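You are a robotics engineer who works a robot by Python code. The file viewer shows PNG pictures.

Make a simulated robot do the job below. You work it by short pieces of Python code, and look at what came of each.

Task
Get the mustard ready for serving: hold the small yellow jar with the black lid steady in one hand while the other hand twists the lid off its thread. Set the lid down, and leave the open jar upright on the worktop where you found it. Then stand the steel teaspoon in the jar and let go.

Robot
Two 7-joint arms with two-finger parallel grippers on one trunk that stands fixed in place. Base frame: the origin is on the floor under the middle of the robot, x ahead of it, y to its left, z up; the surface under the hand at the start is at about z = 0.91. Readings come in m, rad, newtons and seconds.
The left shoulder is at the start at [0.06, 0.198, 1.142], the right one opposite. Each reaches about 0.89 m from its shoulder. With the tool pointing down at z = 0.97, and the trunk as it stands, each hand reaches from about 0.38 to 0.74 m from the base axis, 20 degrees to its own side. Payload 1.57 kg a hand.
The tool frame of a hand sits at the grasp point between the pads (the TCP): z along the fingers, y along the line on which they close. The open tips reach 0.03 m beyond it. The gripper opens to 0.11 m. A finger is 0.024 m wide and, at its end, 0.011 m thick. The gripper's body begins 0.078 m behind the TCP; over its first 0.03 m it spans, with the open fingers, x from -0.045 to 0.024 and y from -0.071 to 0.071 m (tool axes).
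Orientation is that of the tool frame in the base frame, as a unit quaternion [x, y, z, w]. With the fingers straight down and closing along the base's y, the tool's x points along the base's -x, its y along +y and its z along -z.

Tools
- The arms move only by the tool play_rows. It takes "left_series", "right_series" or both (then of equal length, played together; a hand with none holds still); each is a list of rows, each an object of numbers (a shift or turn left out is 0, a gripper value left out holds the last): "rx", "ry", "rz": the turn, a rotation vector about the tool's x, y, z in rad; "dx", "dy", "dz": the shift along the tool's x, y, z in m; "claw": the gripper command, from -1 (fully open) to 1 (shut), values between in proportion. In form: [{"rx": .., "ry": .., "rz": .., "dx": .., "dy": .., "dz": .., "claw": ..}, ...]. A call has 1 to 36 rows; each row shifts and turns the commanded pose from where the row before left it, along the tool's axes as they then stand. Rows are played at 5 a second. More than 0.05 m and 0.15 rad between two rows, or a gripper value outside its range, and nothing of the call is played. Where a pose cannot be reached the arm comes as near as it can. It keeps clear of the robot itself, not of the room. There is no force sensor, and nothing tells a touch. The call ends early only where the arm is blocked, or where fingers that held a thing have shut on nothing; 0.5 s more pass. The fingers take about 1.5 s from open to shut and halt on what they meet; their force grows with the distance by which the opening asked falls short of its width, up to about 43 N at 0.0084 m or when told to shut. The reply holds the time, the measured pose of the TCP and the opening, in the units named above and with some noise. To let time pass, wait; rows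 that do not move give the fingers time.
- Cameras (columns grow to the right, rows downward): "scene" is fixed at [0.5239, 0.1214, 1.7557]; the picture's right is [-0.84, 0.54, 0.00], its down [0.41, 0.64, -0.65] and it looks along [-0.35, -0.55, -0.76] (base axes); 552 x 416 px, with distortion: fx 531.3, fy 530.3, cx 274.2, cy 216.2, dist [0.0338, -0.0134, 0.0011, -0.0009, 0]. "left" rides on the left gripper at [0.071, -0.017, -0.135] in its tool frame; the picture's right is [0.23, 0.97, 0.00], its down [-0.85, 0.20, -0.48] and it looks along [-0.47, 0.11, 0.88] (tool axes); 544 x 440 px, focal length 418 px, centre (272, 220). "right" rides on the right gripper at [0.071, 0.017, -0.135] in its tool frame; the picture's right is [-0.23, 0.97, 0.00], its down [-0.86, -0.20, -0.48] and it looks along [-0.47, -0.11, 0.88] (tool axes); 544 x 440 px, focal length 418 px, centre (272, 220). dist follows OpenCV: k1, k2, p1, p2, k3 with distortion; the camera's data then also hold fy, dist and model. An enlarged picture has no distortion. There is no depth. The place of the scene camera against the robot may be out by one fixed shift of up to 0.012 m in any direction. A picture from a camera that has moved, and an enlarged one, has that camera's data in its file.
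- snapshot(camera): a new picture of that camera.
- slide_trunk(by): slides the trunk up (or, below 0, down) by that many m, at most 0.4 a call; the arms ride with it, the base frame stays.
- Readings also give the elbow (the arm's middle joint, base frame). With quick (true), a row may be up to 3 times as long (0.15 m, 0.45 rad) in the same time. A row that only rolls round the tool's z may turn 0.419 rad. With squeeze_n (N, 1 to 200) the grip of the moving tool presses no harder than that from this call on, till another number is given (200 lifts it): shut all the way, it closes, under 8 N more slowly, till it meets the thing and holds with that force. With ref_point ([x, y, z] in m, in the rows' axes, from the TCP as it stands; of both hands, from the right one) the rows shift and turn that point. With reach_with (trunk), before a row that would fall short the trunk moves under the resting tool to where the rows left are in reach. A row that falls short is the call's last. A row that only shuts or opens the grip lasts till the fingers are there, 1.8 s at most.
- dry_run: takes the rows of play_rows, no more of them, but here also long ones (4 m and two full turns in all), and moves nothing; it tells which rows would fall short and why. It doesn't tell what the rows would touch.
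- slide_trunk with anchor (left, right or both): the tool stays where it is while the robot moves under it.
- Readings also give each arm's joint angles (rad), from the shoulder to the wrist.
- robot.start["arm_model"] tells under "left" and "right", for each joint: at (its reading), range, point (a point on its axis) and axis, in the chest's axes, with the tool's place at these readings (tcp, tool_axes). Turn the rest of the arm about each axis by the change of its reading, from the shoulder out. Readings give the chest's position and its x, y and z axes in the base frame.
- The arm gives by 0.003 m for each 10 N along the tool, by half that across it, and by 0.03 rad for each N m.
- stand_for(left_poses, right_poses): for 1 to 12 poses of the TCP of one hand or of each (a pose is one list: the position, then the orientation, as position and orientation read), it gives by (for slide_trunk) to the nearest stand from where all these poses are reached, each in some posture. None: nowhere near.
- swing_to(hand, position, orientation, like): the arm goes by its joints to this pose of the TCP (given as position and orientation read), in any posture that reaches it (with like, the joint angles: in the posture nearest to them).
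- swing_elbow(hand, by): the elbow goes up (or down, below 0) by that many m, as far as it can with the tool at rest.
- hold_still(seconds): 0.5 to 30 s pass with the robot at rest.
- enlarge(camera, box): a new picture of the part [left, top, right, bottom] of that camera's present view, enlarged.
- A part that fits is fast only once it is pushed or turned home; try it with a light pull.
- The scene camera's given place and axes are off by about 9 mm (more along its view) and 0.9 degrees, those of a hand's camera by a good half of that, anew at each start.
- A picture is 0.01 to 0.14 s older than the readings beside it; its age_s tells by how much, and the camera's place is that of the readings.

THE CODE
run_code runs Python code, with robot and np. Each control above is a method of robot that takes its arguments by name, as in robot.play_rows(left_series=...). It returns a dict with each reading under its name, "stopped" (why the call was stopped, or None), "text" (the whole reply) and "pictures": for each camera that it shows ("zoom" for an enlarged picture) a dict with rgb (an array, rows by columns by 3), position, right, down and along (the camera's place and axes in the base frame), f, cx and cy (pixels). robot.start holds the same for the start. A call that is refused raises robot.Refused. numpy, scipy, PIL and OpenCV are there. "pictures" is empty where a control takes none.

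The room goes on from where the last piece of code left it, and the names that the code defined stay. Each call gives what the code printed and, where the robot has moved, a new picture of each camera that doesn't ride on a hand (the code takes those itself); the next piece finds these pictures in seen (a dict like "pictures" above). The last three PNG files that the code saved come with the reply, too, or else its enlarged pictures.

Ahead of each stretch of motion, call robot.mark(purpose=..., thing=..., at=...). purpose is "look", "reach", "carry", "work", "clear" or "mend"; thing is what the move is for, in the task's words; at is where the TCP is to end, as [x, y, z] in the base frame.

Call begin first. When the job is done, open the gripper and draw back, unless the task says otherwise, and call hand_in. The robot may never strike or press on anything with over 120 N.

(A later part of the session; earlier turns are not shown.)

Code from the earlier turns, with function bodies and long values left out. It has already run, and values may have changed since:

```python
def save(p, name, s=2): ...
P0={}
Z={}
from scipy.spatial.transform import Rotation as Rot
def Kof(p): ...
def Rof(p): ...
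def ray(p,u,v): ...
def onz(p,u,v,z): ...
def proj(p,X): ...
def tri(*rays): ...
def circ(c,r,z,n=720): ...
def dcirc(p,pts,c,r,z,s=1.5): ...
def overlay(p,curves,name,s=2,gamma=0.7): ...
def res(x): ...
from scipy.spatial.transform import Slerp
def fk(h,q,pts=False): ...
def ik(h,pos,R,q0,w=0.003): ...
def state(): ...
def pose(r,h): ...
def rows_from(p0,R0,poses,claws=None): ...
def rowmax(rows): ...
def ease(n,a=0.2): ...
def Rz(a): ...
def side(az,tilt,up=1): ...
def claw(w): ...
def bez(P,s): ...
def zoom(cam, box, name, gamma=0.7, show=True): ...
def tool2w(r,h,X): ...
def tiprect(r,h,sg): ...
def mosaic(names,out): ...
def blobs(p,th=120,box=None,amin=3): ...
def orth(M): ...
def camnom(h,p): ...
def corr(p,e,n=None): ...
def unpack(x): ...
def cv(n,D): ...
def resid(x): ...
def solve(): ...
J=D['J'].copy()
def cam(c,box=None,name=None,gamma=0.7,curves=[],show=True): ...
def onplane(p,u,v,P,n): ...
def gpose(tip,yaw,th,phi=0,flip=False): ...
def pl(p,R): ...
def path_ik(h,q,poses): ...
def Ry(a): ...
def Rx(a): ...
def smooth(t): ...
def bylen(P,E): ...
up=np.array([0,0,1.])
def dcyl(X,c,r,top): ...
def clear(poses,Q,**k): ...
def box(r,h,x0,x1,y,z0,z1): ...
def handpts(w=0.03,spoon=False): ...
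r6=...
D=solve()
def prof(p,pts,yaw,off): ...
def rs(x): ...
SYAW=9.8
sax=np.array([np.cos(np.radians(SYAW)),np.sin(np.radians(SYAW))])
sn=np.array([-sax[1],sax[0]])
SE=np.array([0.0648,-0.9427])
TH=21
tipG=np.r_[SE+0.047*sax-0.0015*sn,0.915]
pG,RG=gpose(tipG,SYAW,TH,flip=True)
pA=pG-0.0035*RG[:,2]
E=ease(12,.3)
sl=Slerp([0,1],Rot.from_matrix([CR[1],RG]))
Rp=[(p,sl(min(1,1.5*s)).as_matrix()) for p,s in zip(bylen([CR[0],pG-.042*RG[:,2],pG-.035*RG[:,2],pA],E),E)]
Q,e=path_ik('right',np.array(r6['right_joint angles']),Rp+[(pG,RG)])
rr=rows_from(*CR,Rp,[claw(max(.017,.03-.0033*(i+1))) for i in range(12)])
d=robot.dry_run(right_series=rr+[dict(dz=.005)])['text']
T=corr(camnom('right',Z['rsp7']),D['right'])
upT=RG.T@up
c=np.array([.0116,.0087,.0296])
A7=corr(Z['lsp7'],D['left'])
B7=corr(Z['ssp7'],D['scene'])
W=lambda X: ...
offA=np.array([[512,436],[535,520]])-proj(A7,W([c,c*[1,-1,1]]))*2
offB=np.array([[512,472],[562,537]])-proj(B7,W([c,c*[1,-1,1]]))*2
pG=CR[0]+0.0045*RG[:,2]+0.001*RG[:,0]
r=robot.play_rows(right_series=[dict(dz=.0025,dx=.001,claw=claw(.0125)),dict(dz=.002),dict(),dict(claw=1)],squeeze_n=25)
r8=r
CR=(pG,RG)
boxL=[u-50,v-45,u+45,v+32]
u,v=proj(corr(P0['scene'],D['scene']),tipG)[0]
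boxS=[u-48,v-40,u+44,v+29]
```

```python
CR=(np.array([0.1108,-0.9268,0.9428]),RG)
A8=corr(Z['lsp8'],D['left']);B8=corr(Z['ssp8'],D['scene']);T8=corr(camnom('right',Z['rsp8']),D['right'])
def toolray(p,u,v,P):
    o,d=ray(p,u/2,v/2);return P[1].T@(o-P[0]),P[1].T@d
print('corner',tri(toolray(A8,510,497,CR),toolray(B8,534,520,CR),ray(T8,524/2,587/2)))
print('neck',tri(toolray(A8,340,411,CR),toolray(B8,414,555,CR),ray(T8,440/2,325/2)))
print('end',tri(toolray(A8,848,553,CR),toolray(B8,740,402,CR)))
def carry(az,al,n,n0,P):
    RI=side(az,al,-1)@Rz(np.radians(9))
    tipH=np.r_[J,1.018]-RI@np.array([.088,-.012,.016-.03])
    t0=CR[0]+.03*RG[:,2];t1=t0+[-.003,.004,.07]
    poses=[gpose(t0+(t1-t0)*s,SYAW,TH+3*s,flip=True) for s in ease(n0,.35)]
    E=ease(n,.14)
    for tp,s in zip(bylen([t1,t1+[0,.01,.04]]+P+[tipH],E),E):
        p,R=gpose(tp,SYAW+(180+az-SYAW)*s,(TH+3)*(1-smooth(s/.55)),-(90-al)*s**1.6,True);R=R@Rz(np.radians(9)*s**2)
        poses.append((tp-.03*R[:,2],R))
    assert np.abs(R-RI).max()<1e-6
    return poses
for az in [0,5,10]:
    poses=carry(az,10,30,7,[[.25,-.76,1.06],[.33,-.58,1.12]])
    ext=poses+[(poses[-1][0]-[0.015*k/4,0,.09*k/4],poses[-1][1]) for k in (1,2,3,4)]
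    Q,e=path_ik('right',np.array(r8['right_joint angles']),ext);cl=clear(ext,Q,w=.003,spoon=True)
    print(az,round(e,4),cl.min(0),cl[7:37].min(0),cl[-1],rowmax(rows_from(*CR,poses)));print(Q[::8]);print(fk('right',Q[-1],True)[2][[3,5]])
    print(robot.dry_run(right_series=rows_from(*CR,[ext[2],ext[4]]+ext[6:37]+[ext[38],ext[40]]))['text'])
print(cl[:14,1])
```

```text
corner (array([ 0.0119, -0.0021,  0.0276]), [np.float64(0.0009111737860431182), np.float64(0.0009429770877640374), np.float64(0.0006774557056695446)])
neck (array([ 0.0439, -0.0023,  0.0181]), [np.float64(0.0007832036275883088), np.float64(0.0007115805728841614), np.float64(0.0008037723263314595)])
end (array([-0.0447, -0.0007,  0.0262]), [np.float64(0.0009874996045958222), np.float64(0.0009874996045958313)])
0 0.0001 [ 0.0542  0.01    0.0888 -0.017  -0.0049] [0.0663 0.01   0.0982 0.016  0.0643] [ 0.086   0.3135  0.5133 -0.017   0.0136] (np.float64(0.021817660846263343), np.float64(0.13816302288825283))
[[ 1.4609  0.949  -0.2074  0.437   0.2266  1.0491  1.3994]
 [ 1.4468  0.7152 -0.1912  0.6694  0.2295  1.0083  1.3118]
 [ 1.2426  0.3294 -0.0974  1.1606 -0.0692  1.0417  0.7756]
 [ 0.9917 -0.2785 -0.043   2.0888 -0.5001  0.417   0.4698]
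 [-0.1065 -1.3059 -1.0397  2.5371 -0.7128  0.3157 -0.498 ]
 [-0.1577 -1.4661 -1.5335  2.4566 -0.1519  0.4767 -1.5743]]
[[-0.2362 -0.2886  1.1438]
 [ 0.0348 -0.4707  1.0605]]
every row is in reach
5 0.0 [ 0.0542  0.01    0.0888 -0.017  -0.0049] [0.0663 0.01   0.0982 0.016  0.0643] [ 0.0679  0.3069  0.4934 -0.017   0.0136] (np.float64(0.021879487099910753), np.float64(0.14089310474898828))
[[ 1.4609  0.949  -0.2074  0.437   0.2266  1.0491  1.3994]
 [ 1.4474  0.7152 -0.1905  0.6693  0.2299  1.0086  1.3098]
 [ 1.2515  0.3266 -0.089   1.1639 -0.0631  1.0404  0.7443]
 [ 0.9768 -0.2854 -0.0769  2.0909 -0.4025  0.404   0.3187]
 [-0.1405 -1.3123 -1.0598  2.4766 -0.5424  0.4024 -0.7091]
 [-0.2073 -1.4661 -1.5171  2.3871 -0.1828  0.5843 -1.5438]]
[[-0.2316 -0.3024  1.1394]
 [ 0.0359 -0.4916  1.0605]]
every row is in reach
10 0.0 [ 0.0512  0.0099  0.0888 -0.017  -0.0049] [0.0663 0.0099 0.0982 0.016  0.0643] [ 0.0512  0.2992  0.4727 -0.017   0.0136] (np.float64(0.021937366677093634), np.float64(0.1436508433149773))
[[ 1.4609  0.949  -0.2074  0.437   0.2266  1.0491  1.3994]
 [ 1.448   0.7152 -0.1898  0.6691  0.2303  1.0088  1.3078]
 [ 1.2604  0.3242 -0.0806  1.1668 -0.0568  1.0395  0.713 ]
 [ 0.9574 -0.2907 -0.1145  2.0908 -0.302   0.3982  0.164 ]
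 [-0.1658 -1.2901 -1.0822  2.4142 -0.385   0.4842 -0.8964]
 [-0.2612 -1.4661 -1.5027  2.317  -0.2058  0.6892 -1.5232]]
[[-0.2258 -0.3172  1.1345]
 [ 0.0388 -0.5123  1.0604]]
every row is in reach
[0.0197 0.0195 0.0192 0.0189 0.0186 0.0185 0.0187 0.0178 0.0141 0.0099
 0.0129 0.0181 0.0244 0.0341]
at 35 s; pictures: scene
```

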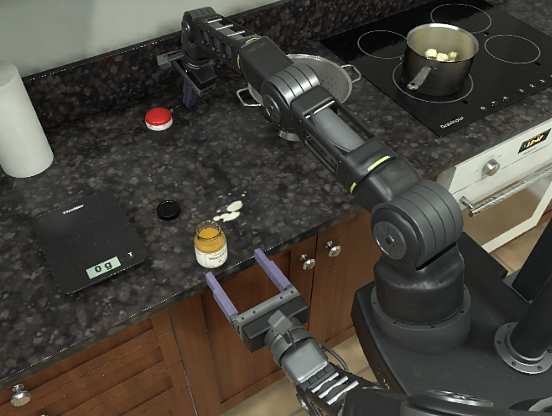

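```python
S0=corr(P0['scene'],D['scene']);print('pot',onz(S0,436,82,.915),'handle',onz(S0,412,88,1.0),onz(S0,412,88,1.04))
t0=CR[0]+.03*RG[:,2];t1=t0+[-.003,.006,.085]
Rp=[gpose(t0+(t1-t0)*s,SYAW,TH+3*s,flip=True) for s in ease(8,.35)]
rr=rows_from(*CR,Rp);d=robot.dry_run(right_series=rr)['text'];print(d)
if d.startswith('every'):
    robot.mark(purpose='carry',thing='steel teaspoon',at=[float(v) for v in Rp[-1][0]])
    r=robot.play_rows(right_series=rr);print(r['text']);r9=r;CR=Rp[-1];print(CR[0])
    L=corr(Z['l7'],D['left']);u,v=proj(L,t1)[0]
    A9=cam('left',[u-80,v-60,u+45,v+41],'lsp9',gamma=.45)
    u,v=proj(S0,t1)[0];B9=cam('scene',[u-55,v-32,u+37,v+37],'ssp9',gamma=.5)
    cam('right',[120,0,420,243],'rsp9',gamma=.6)
```

```text
pot [-0.4909 -0.6713  0.915 ] handle [-0.323  -0.6023  1.    ] [-0.2782 -0.5635  1.04  ]
every row is in reach
t: 37.0
left_position: [0.2894, -0.3429, 0.9994]
left_orientation: [-0.508, 0.509, -0.493, -0.49]
left_grip_width: 0.085
left_joint angles: [-0.506, 1.134, 0.269, 2.044, 2.285, 1.012, -0.194]
left_elbow: [0.3112, 0.0877, 1.2885]
right_position: [0.109, -0.9187, 1.0262]
right_orientation: [0.975, 0.086, 0.019, 0.205]
right_grip_width: 0.0018
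right_joint angles: [1.433, 0.703, -0.215, 0.67, 0.227, 1.016, 1.37]
right_elbow: [0.0826, -0.4817, 1.263]
right joints allow a turn about the tool's z of: [1.745, -4.538]
trunk travel left (down, up): [-0.59, 0.0]
chest position: [0.0002, -0.0041, 1.1417]
chest axes: [[1.0, 0.0, -0.0008], [0.0, 1.0, 0.0025], [0.0008, -0.0025, 1.0]]
[ 0.1076 -0.9194  1.0272]
at 37 s; pictures: scene, lsp9.png, ssp9.png, rsp9.png
```

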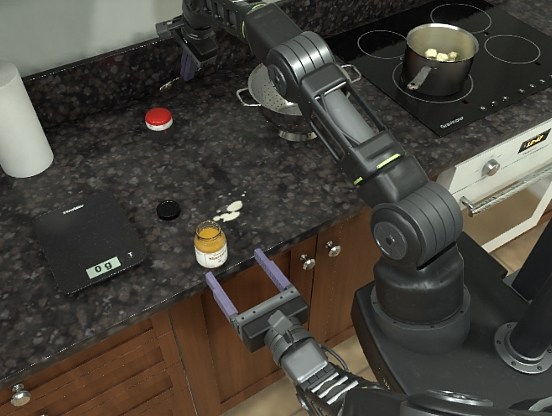

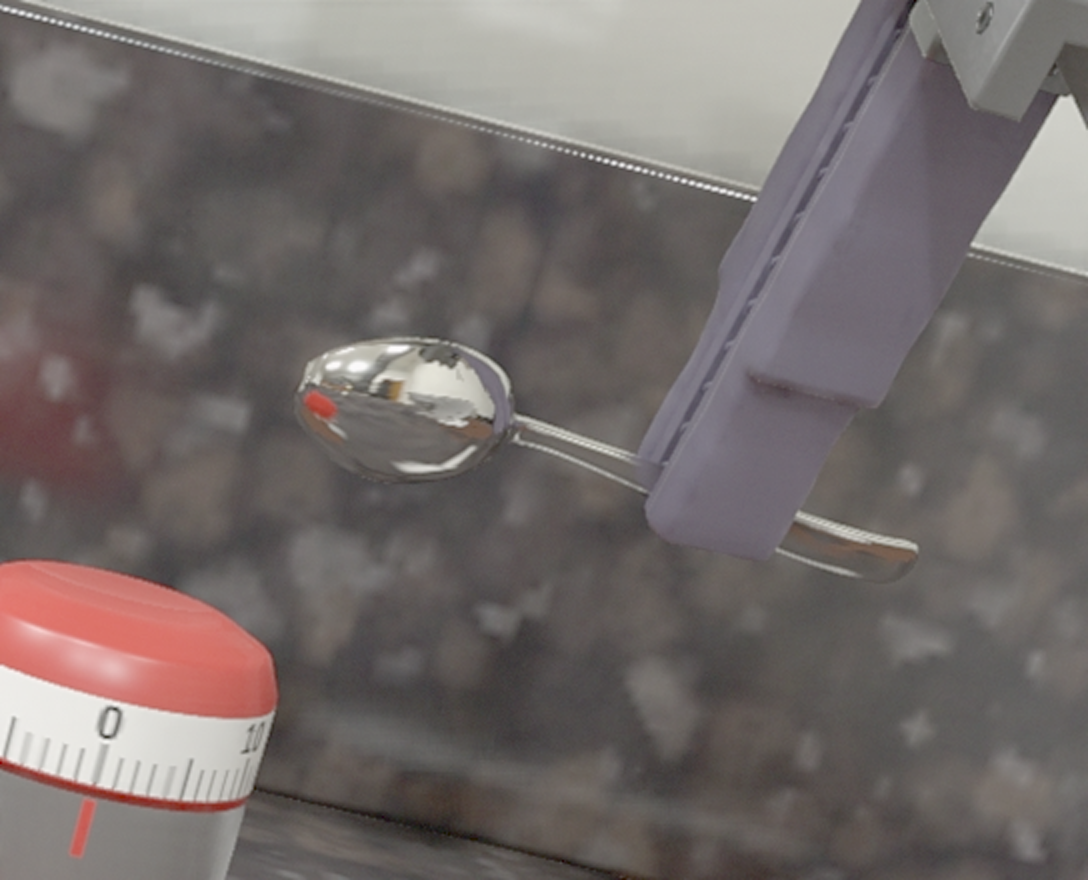

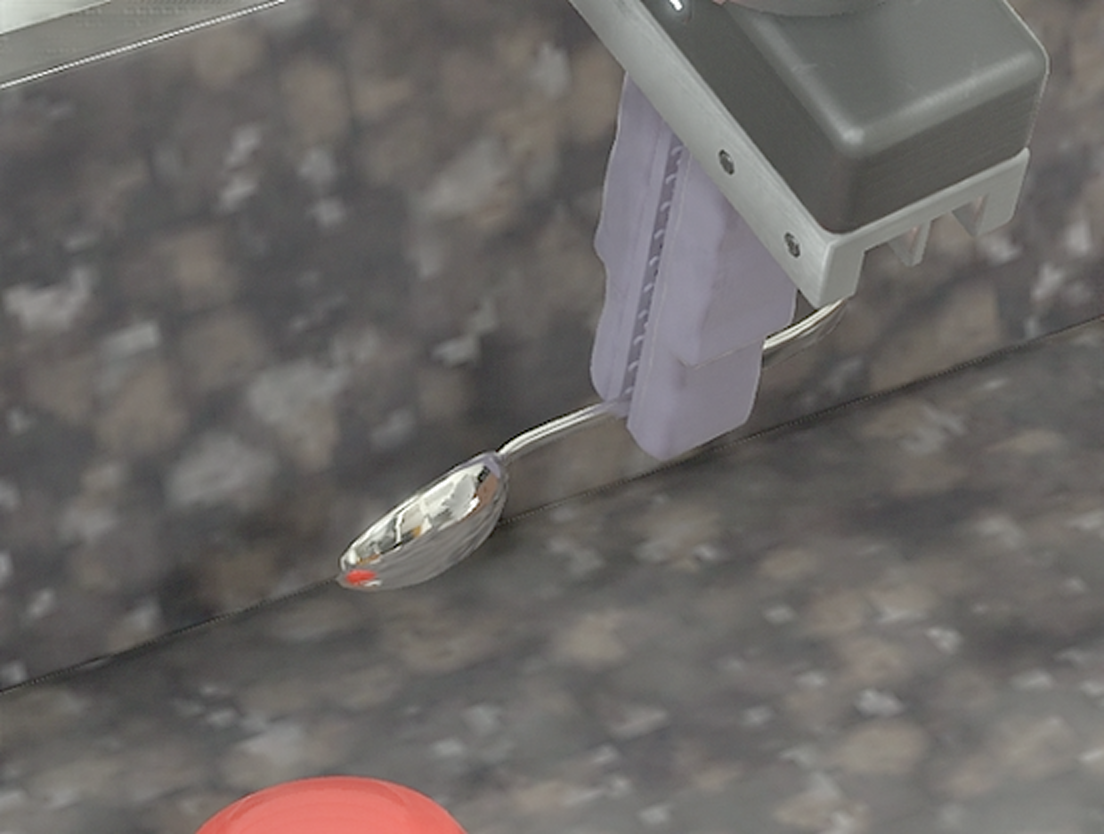

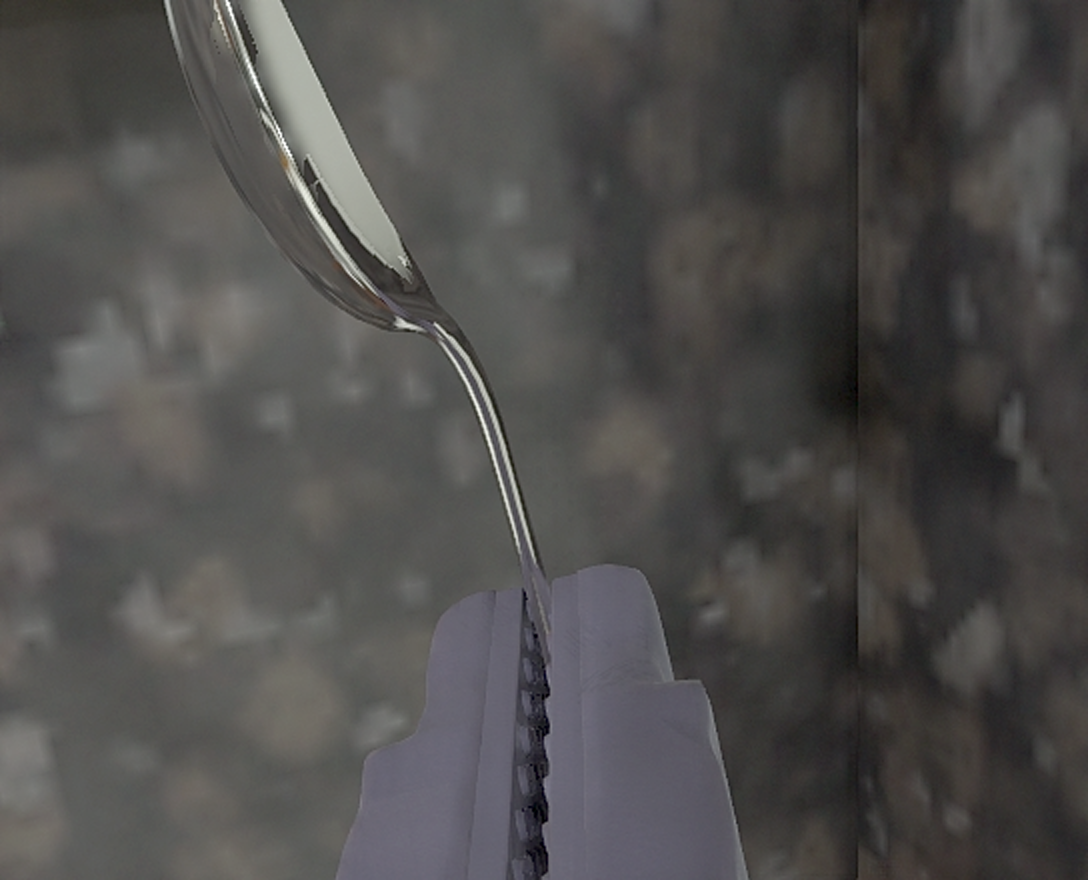

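```python
cor=tri(toolray(A9,646,508,CR),toolray(B9,626,425,CR))[0];off=cor-[.0116,-.001,.0296]
STIP=tri(toolray(A9,299,385,CR),toolray(B9,339,570,CR))[0]-off;print(off,STIP,tri(toolray(A9,514,428,CR),toolray(B9,500,455,CR))[0]-off)
az,al=7,10
RI=side(az,al,-1)@Rz(np.radians(9))
tipH=np.r_[J+[-.003,0],1.018]-RI@(STIP-[0,0,.03])
Rp=[];E=ease(32,.14)
for tp,s in zip(bylen([t1,t1+[0.01,.03,.03],[.25,-.76,1.07],[.32,-.58,1.13],tipH],E),E):
    p,R=gpose(tp,SYAW+(180+az-SYAW)*s,(TH+3)*(1-smooth(s/.55)),-(90-al)*s**1.6,True);R=R@Rz(np.radians(9)*s**2);Rp.append((tp-.03*R[:,2],R))
Q,e=path_ik('right',np.array(r9['right_joint angles']),Rp);cl=clear(Rp,Q,w=.003,spoon=True)
rr=rows_from(*CR,Rp);print(e,cl.min(0),rowmax(rr))
d=robot.dry_run(right_series=rows_from(*CR,Rp+[(Rp[-1][0]-[.012,0,.09],RI)]))['text'];print(d)
if d.startswith('every') and cl.min()>.012 and rowmax(rr)[1]<.15:
    robot.mark(purpose='carry',thing='steel teaspoon',at=[float(v) for v in Rp[-1][0]])
    r=robot.play_rows(right_series=rr);print(r['text']);r10=r;CR=Rp[-1];print(CR[0])
    cam('left',None,'l10',curves=[circ(J,.022,.997)]);cam('right',None,'r10',curves=[circ(J,.022,.997)])
    cam('scene',[140,170,280,275],'s10')
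```

```text
[ 0.0013 -0.0031 -0.0011] [ 0.0883 -0.0103  0.0159] [ 0.0427 -0.0001  0.0207]
3.463971050820723e-05 [0.0694 0.0176 0.101  0.016  0.0784] (np.float64(0.020104740887235965), np.float64(0.13337185059148599))
every row is in reach
t: 44.3
left_position: [0.2883, -0.3442, 1.0005]
left_orientation: [-0.507, 0.508, -0.493, -0.49]
left_grip_width: 0.085
left_joint angles: [-0.508, 1.134, 0.271, 2.044, 2.286, 1.011, -0.194]
left_elbow: [0.3112, 0.0877, 1.2885]
right_position: [0.2851, -0.4721, 1.1065]
right_orientation: [0.014, 0.766, 0.089, 0.636]
right_grip_width: 0.0018
right_joint angles: [-0.208, -1.422, -1.222, 2.4, -0.183, 0.627, -1.25]
right_elbow: [-0.2262, -0.3098, 1.164]
right joints allow a turn about the tool's z of: [5.411, -1.745]
trunk travel left (down, up): [-0.59, 0.0]
chest position: [0.0001, -0.0021, 1.1419]
chest axes: [[1.0, 0.0, -0.0002], [0.0, 1.0, 0.0016], [0.0002, -0.0016, 1.0]]
[ 0.2867 -0.4724  1.1082]
at 44 s; pictures: scene, l10.png, r10.png, s10.png
```

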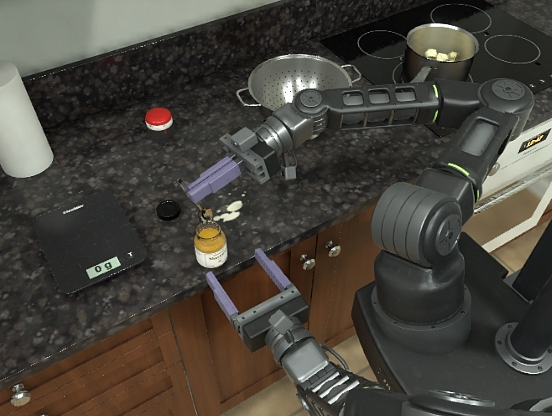

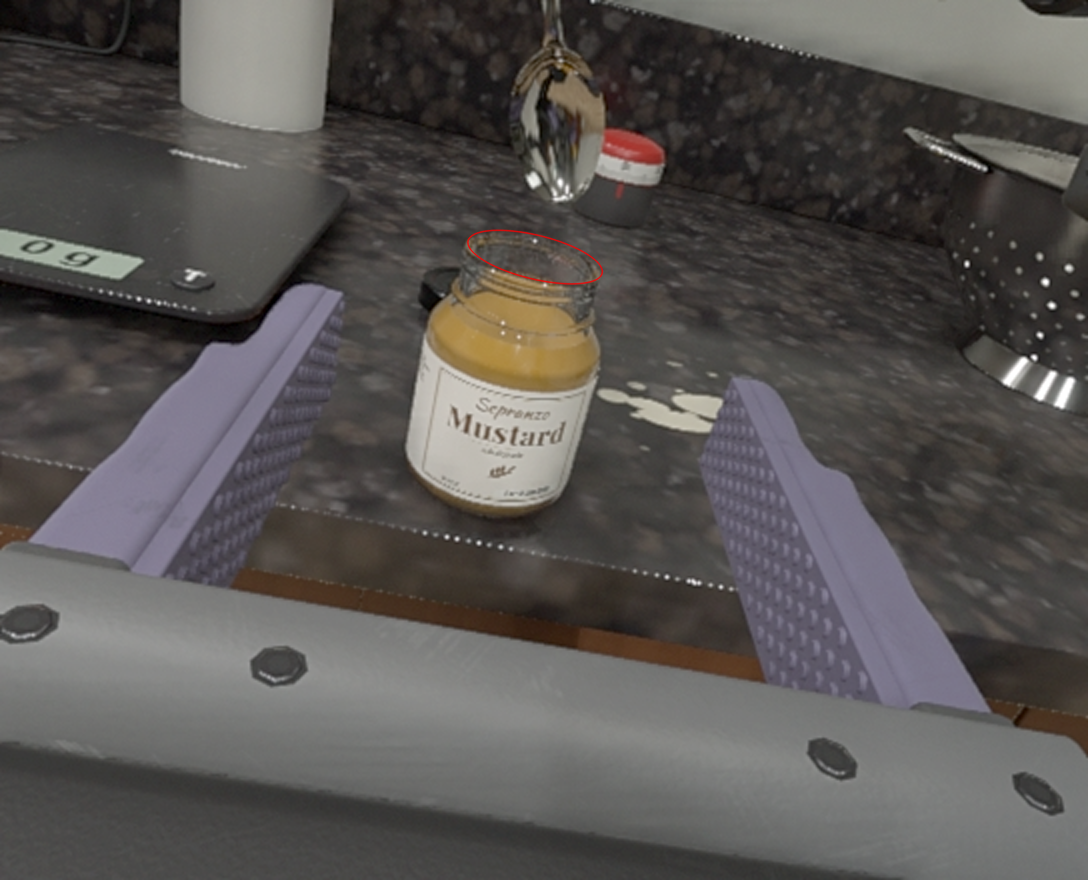

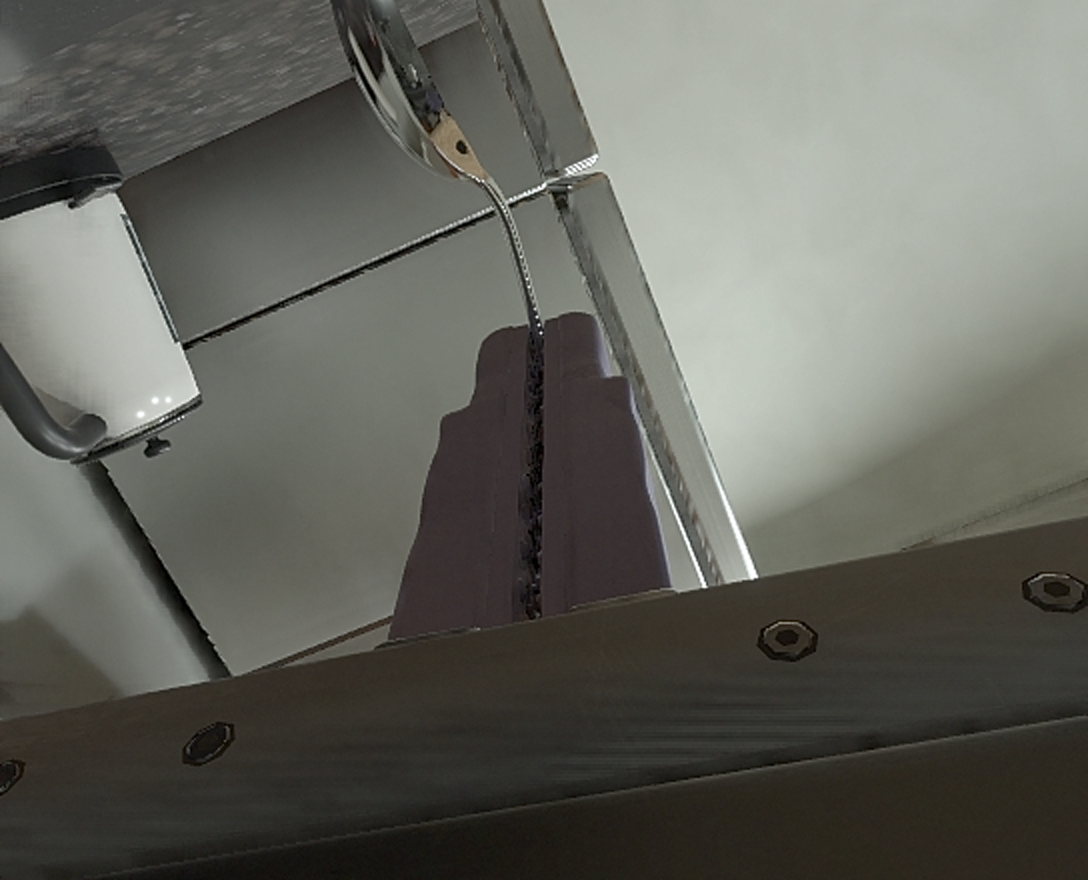

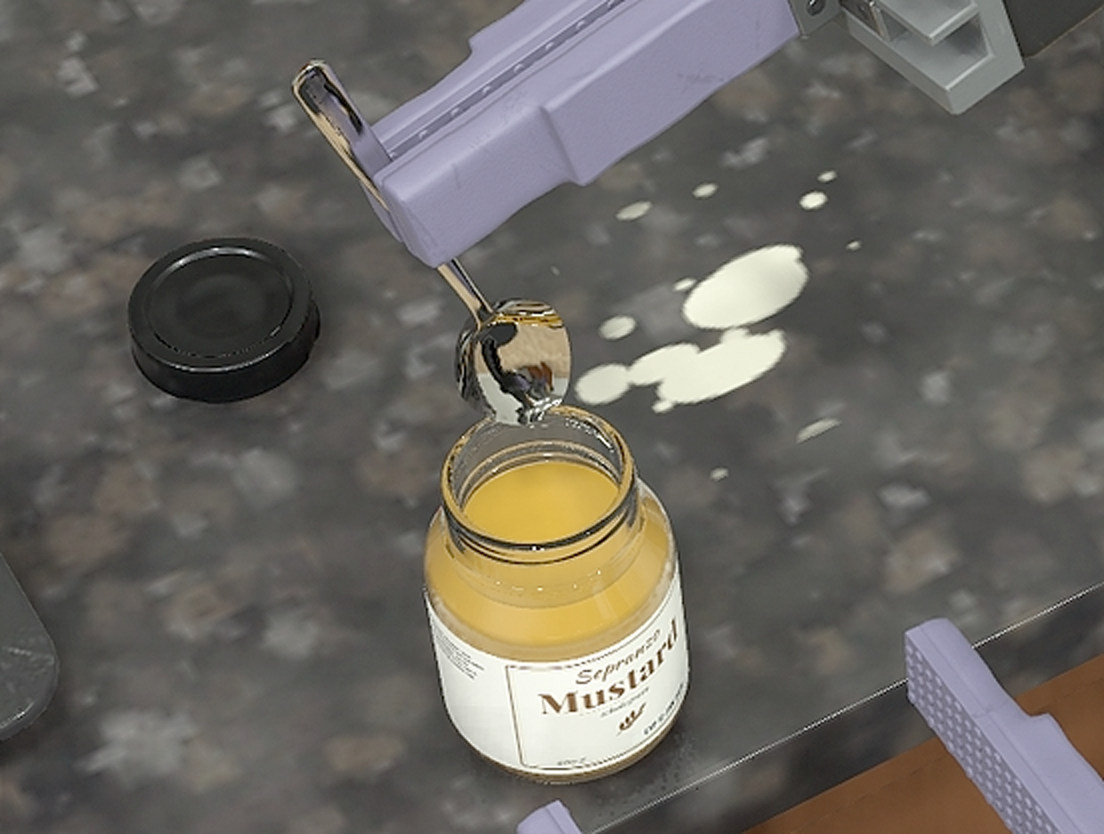

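```python
A=corr(Z['l10'],D['left']);B=corr(Z['s10'],D['scene'])
tt=lambda a,b: tri(ray(A,a[0]/2,a[1]/2),ray(B,b[0]/2,b[1]/2))
mouth=tt((534.5,260),(539,478));tipW=tt((562,202),(536,420));neckW=tt((553,44),(489,316))
print('mouth',mouth,'\ntip',tipW,'\nneck',neckW)
print('pred',CR[0]+RI@STIP,CR[0]+RI@[.0427,0,.0207])
cam('left',[195,0,375,165],'lm10',gamma=.6,curves=[circ(mouth[0],.0185,mouth[0][2])])
cam('scene',[180,203,240,248],'sm10',gamma=.6,curves=[circ(mouth[0],.0185,mouth[0][2])])
print('bowl w',np.linalg.norm(onplane(A,510/2,115/2,tipW[0],RI[:,1])-onplane(A,606/2,112/2,tipW[0],RI[:,1])))
```

```text
mouth (array([ 0.2895, -0.4683,  0.9955]), [np.float64(0.00019247096401840292), np.float64(0.00019247096401845648)]) 
tip (array([ 0.2865, -0.4693,  1.0148]), [np.float64(0.0016227796347031863), np.float64(0.0016227796347033014)]) 
neck (array([ 0.2974, -0.4658,  1.0585]), [np.float64(0.0004728147903379494), np.float64(0.0004728147903379623)])
pred [ 0.2864 -0.4688  1.018 ] [ 0.2988 -0.4642  1.0631]
bowl w 0.02892653335443274
at 44 s; pictures: lm10.png, sm10.png
```

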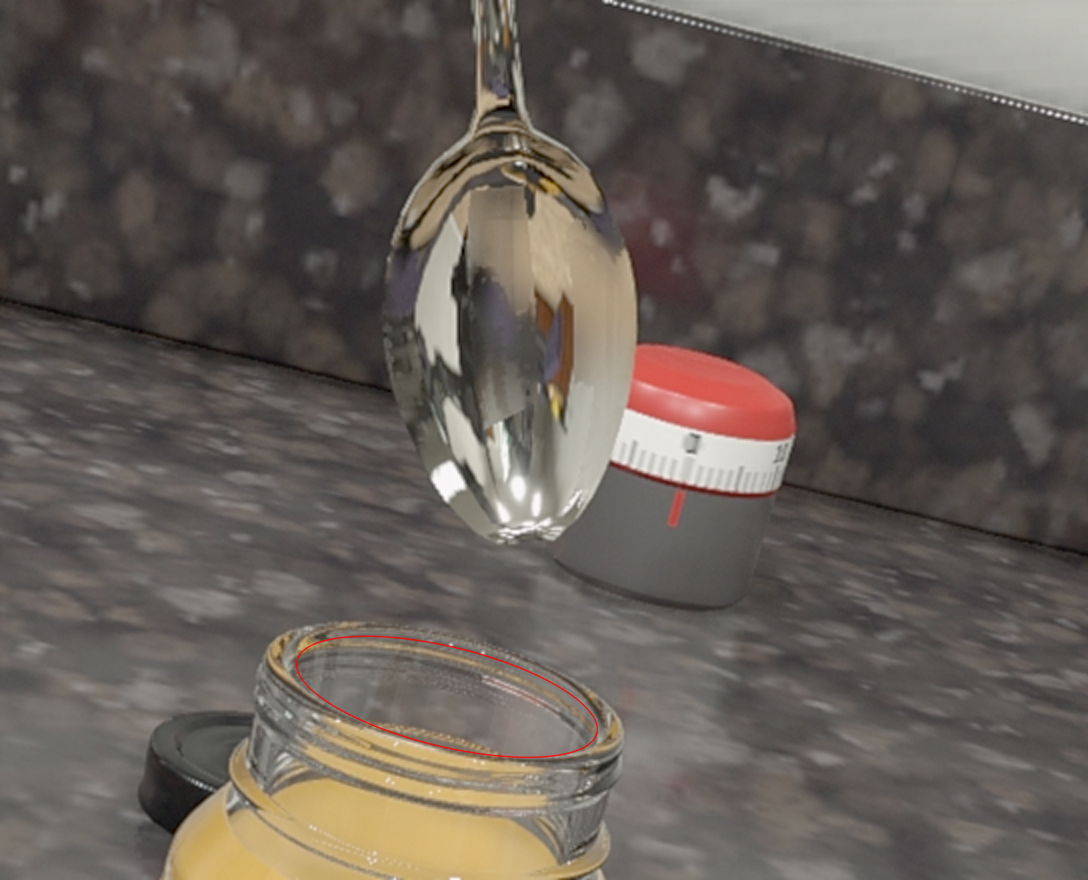

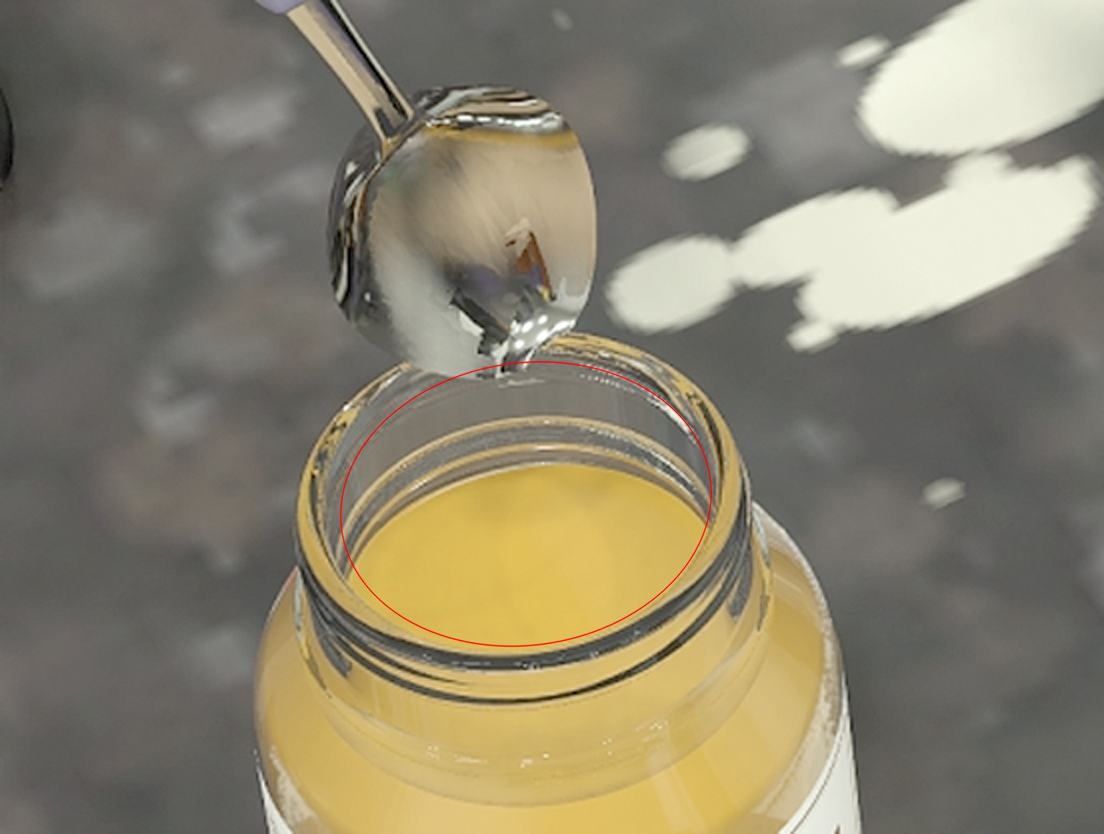

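```python
pH2=CR[0].copy();sh=np.array([-.0025,-.0008,0])
pIn=pH2+sh+[-.003,0,-.085]
Rp=[(pH2+sh*smooth(s/.45)-up*.046*s,RI) for s in ease(7,.3)]
robot.mark(purpose='carry',thing='steel teaspoon',at=[float(v) for v in pIn])
r=robot.play_rows(right_series=rows_from(*CR,Rp));print(r['text']);r11=r;CR=Rp[-1];print(CR[0])
cam('left',[150,0,420,270],'lm11',gamma=.6);cam('scene',[165,185,265,275],'sm11',gamma=.6);cam('right',[120,0,420,243],'rsp11',gamma=.6);
```

```text
t: 46.2
left_position: [0.2883, -0.344, 1.0007]
left_orientation: [-0.507, 0.508, -0.493, -0.49]
left_grip_width: 0.085
left_joint angles: [-0.508, 1.131, 0.271, 2.046, 2.286, 1.011, -0.194]
left_elbow: [0.3112, 0.0877, 1.2885]
right_position: [0.283, -0.4722, 1.0599]
right_orientation: [0.014, 0.766, 0.089, 0.636]
right_grip_width: 0.0018
right_joint angles: [-0.206, -1.344, -1.4, 2.393, -0.012, 0.599, -1.557]
right_elbow: [-0.2278, -0.3127, 1.1766]
right joints allow a turn about the tool's z of: [5.585, -1.571]
trunk travel left (down, up): [-0.59, 0.0]
chest position: [-0.0003, -0.0014, 1.1414]
chest axes: [[1.0, 0.0, -0.0001], [0.0, 1.0, 0.0015], [0.0001, -0.0015, 1.0]]
[ 0.2842 -0.4732  1.0622]
at 46 s; pictures: scene, lm11.png, sm11.png, rsp11.png
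```

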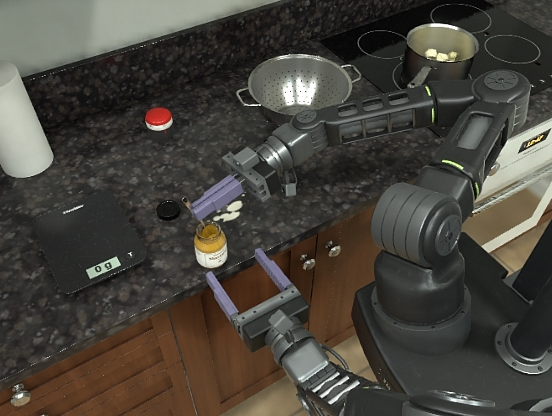

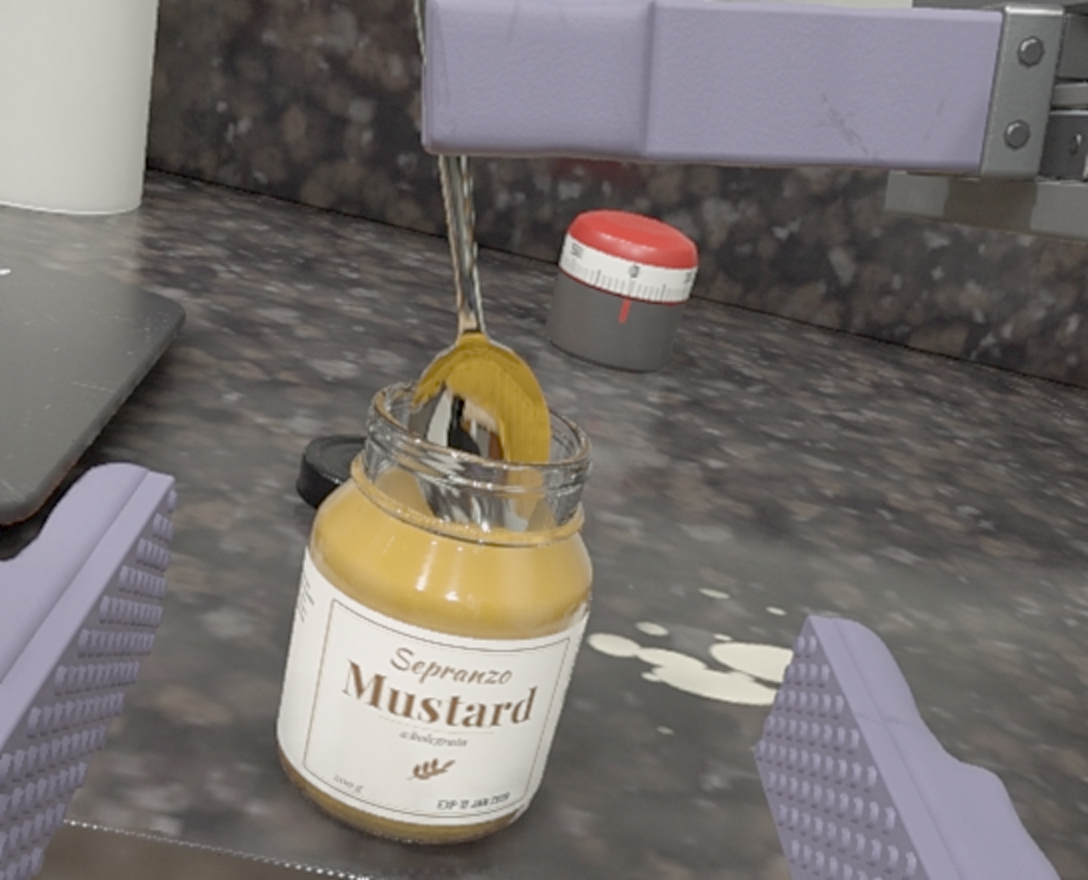

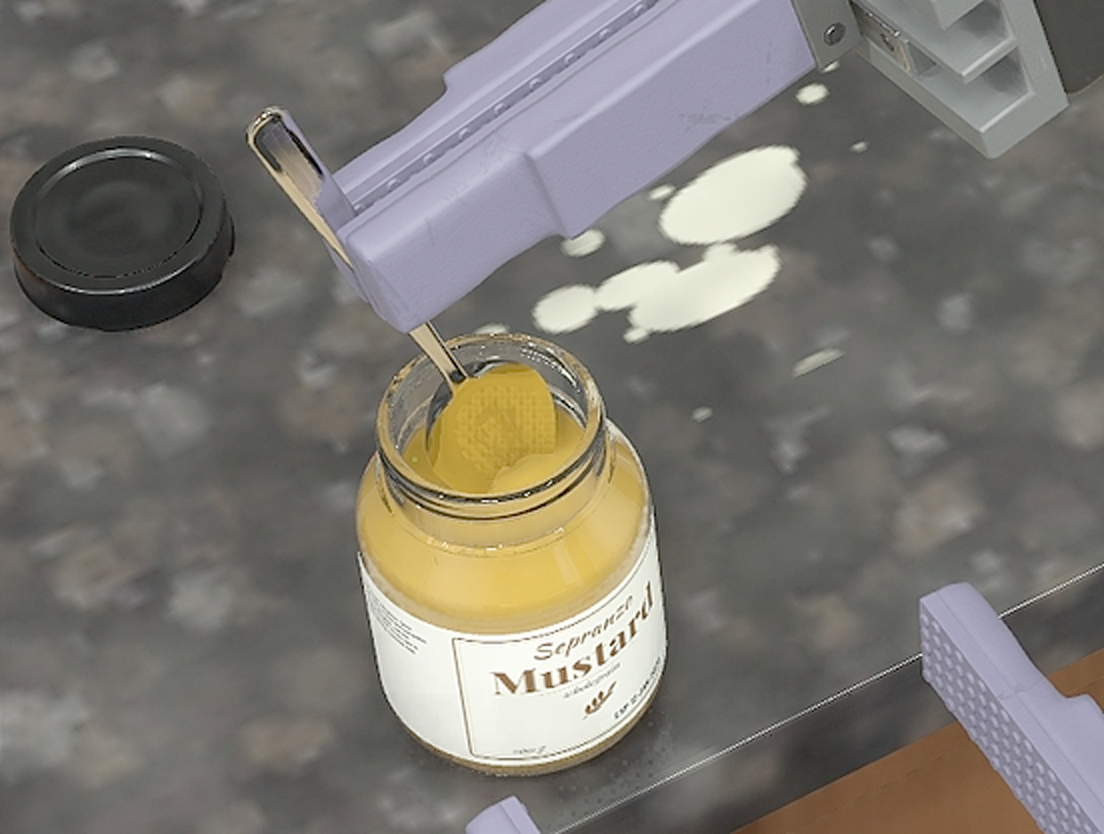

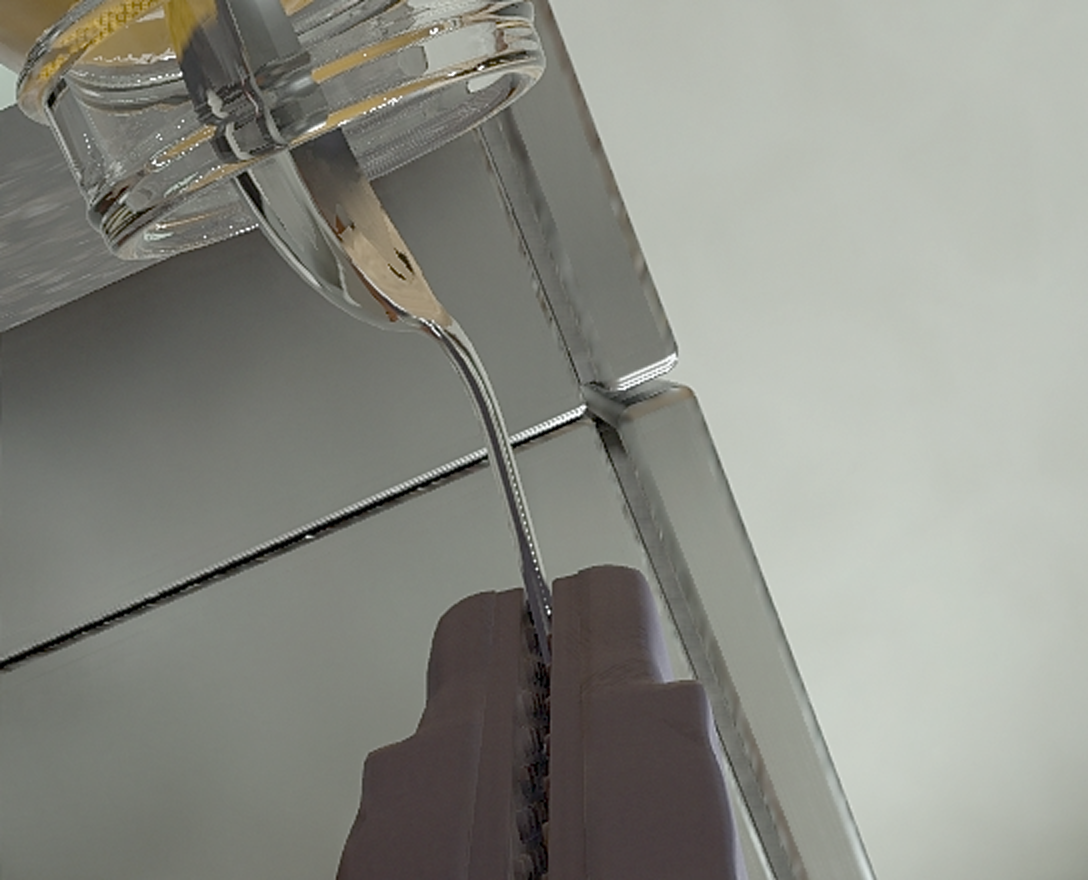

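```python
A=corr(Z['lm11'],D['left']);B=corr(Z['sm11'],D['scene'])
mouth=tt((481,424),(492,419));fc=tt((432,153),(400,328));print(mouth,fc,RI[:,1])
T=corr(camnom('right',Z['rsp11']),D['right'])
# rim ends seen by the right camera, in world axes from the TCP
for u,v in [(118,258),(543,72)]:
    o,d=ray(T,u/2,v/2);o=RI@o;d=RI@d;X=o+d*(0.0063-o[0])/d[0];print('rim rel',X)
low=RI@np.array([.012,-.012,.03]);print('low corner',low)
dz=0.039
Rp=[(CR[0]+np.array([-.003,0,0])*smooth((s-.4)/.6)-up*dz*s,RI) for s in ease(7,.35)]
gap=fc[0][2]-.003-mouth[0][2]-.001-dz;print('gap',gap,low[2]-X[2]-dz)
if gap>.001:
    r=robot.play_rows(right_series=rows_from(*CR,Rp));print(r['text']);r12=r;CR=Rp[-1];print(CR[0])
    cam('left',[150,0,420,270],'lm12',gamma=.6);cam('scene',[165,185,265,275],'sm12',gamma=.6);cam('right',[120,0,420,243],'rsp12',gamma=.6);
```

```text
(array([ 0.29  , -0.4678,  0.9956]), [np.float64(0.00035018061280851716), np.float64(0.00035018061280849347)]) (array([ 0.309 , -0.4594,  1.0435]), [np.float64(0.00024852464578817496), np.float64(0.0002485246457881483)]) [-0.0934  0.9836  0.1541]
rim rel [ 0.0063 -0.0195 -0.0639]
rim rel [ 0.0063  0.0244 -0.0637]
low corner [ 0.0282 -0.0066 -0.0187]
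gap 0.004933323331573182 0.00595998897751477
t: 48.1
left_position: [0.2884, -0.3441, 1.0004]
left_orientation: [-0.507, 0.508, -0.493, -0.49]
left_grip_width: 0.085
left_joint angles: [-0.508, 1.138, 0.269, 2.042, 2.286, 1.012, -0.195]
left_elbow: [0.3112, 0.0877, 1.2885]
right_position: [0.2812, -0.4729, 1.0201]
right_orientation: [0.013, 0.766, 0.09, 0.637]
right_grip_width: 0.0018
right_joint angles: [-0.241, -1.26, -1.569, 2.361, 0.178, 0.604, -1.857]
right_elbow: [-0.2139, -0.3287, 1.1958]
right joints allow a turn about the tool's z of: [5.585, -1.396]
trunk travel left (down, up): [-0.59, 0.0]
chest position: [-0.0008, -0.0015, 1.1437]
chest axes: [[1.0, 0.0, -0.0002], [0.0, 1.0, 0.0016], [0.0002, -0.0016, 1.0]]
[ 0.2812 -0.4732  1.0232]
at 48 s; pictures: scene, lm12.png, sm12.png, rsp12.png
```

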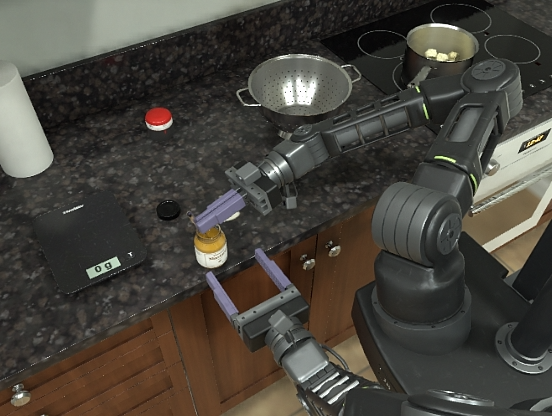

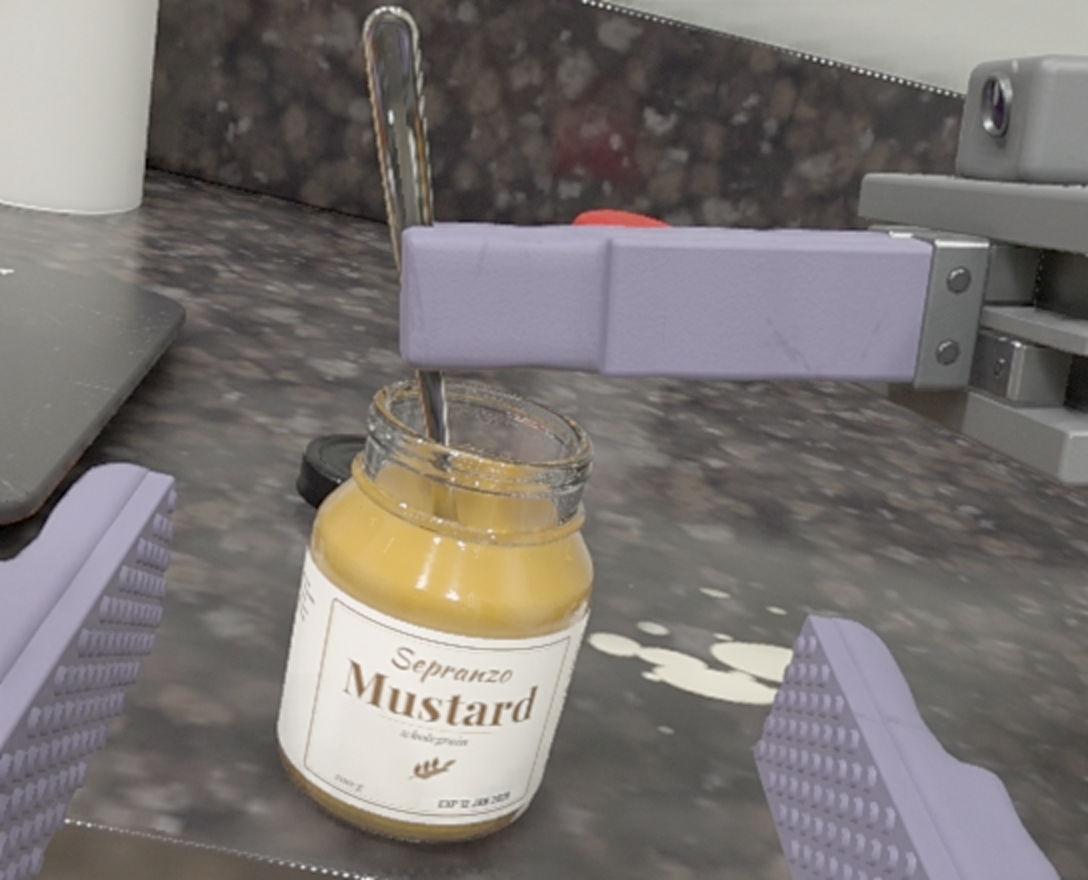

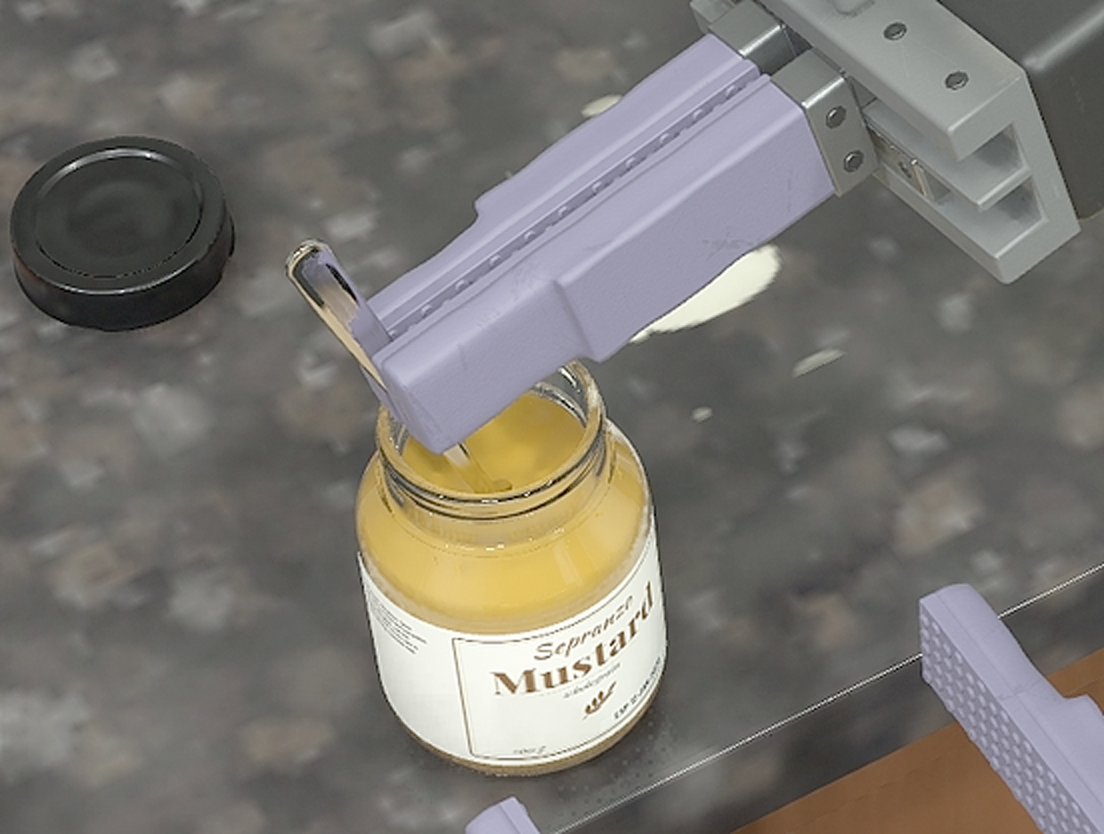

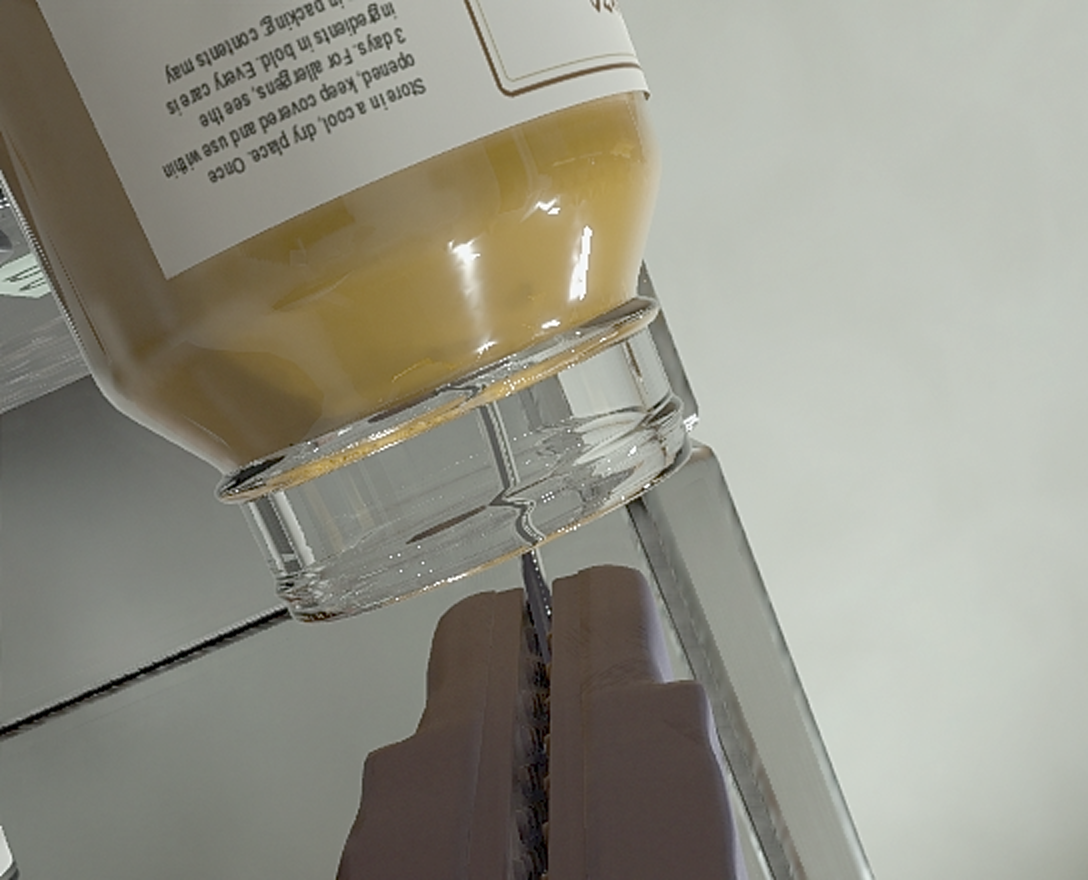

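```python
Rp=[(CR[0]-up*.0025,RI)]
robot.mark(purpose='clear',thing='steel teaspoon',at=[float(v) for v in Rp[-1][0]])
r=robot.play_rows(right_series=rows_from(*CR,Rp)+[dict(),dict(claw=claw(.014)),dict()]);print(r['text']);r13=r;CR=Rp[-1]
cam('left',[150,0,420,270],'lm13',gamma=.6);cam('scene',[165,185,265,275],'sm13',gamma=.6);cam('right',[120,0,420,243],'rsp13',gamma=.6);
```

```text
t: 49.5
left_position: [0.2884, -0.3441, 1.0004]
left_orientation: [-0.507, 0.508, -0.493, -0.49]
left_grip_width: 0.085
left_joint angles: [-0.508, 1.136, 0.269, 2.042, 2.286, 1.012, -0.195]
left_elbow: [0.3112, 0.0877, 1.2885]
right_position: [0.2802, -0.4735, 1.018]
right_orientation: [0.015, 0.766, 0.089, 0.636]
right_grip_width: 0.0141
right_joint angles: [-0.246, -1.264, -1.576, 2.36, 0.173, 0.6, -1.859]
right_elbow: [-0.2164, -0.333, 1.1935]
right joints allow a turn about the tool's z of: [5.76, -1.396]
trunk travel left (down, up): [-0.59, 0.0]
chest position: [-0.0008, -0.0015, 1.1436]
chest axes: [[1.0, 0.0, -0.0002], [0.0, 1.0, 0.0016], [0.0002, -0.0016, 1.0]]
at 50 s; pictures: scene, lm13.png, sm13.png, rsp13.png
```

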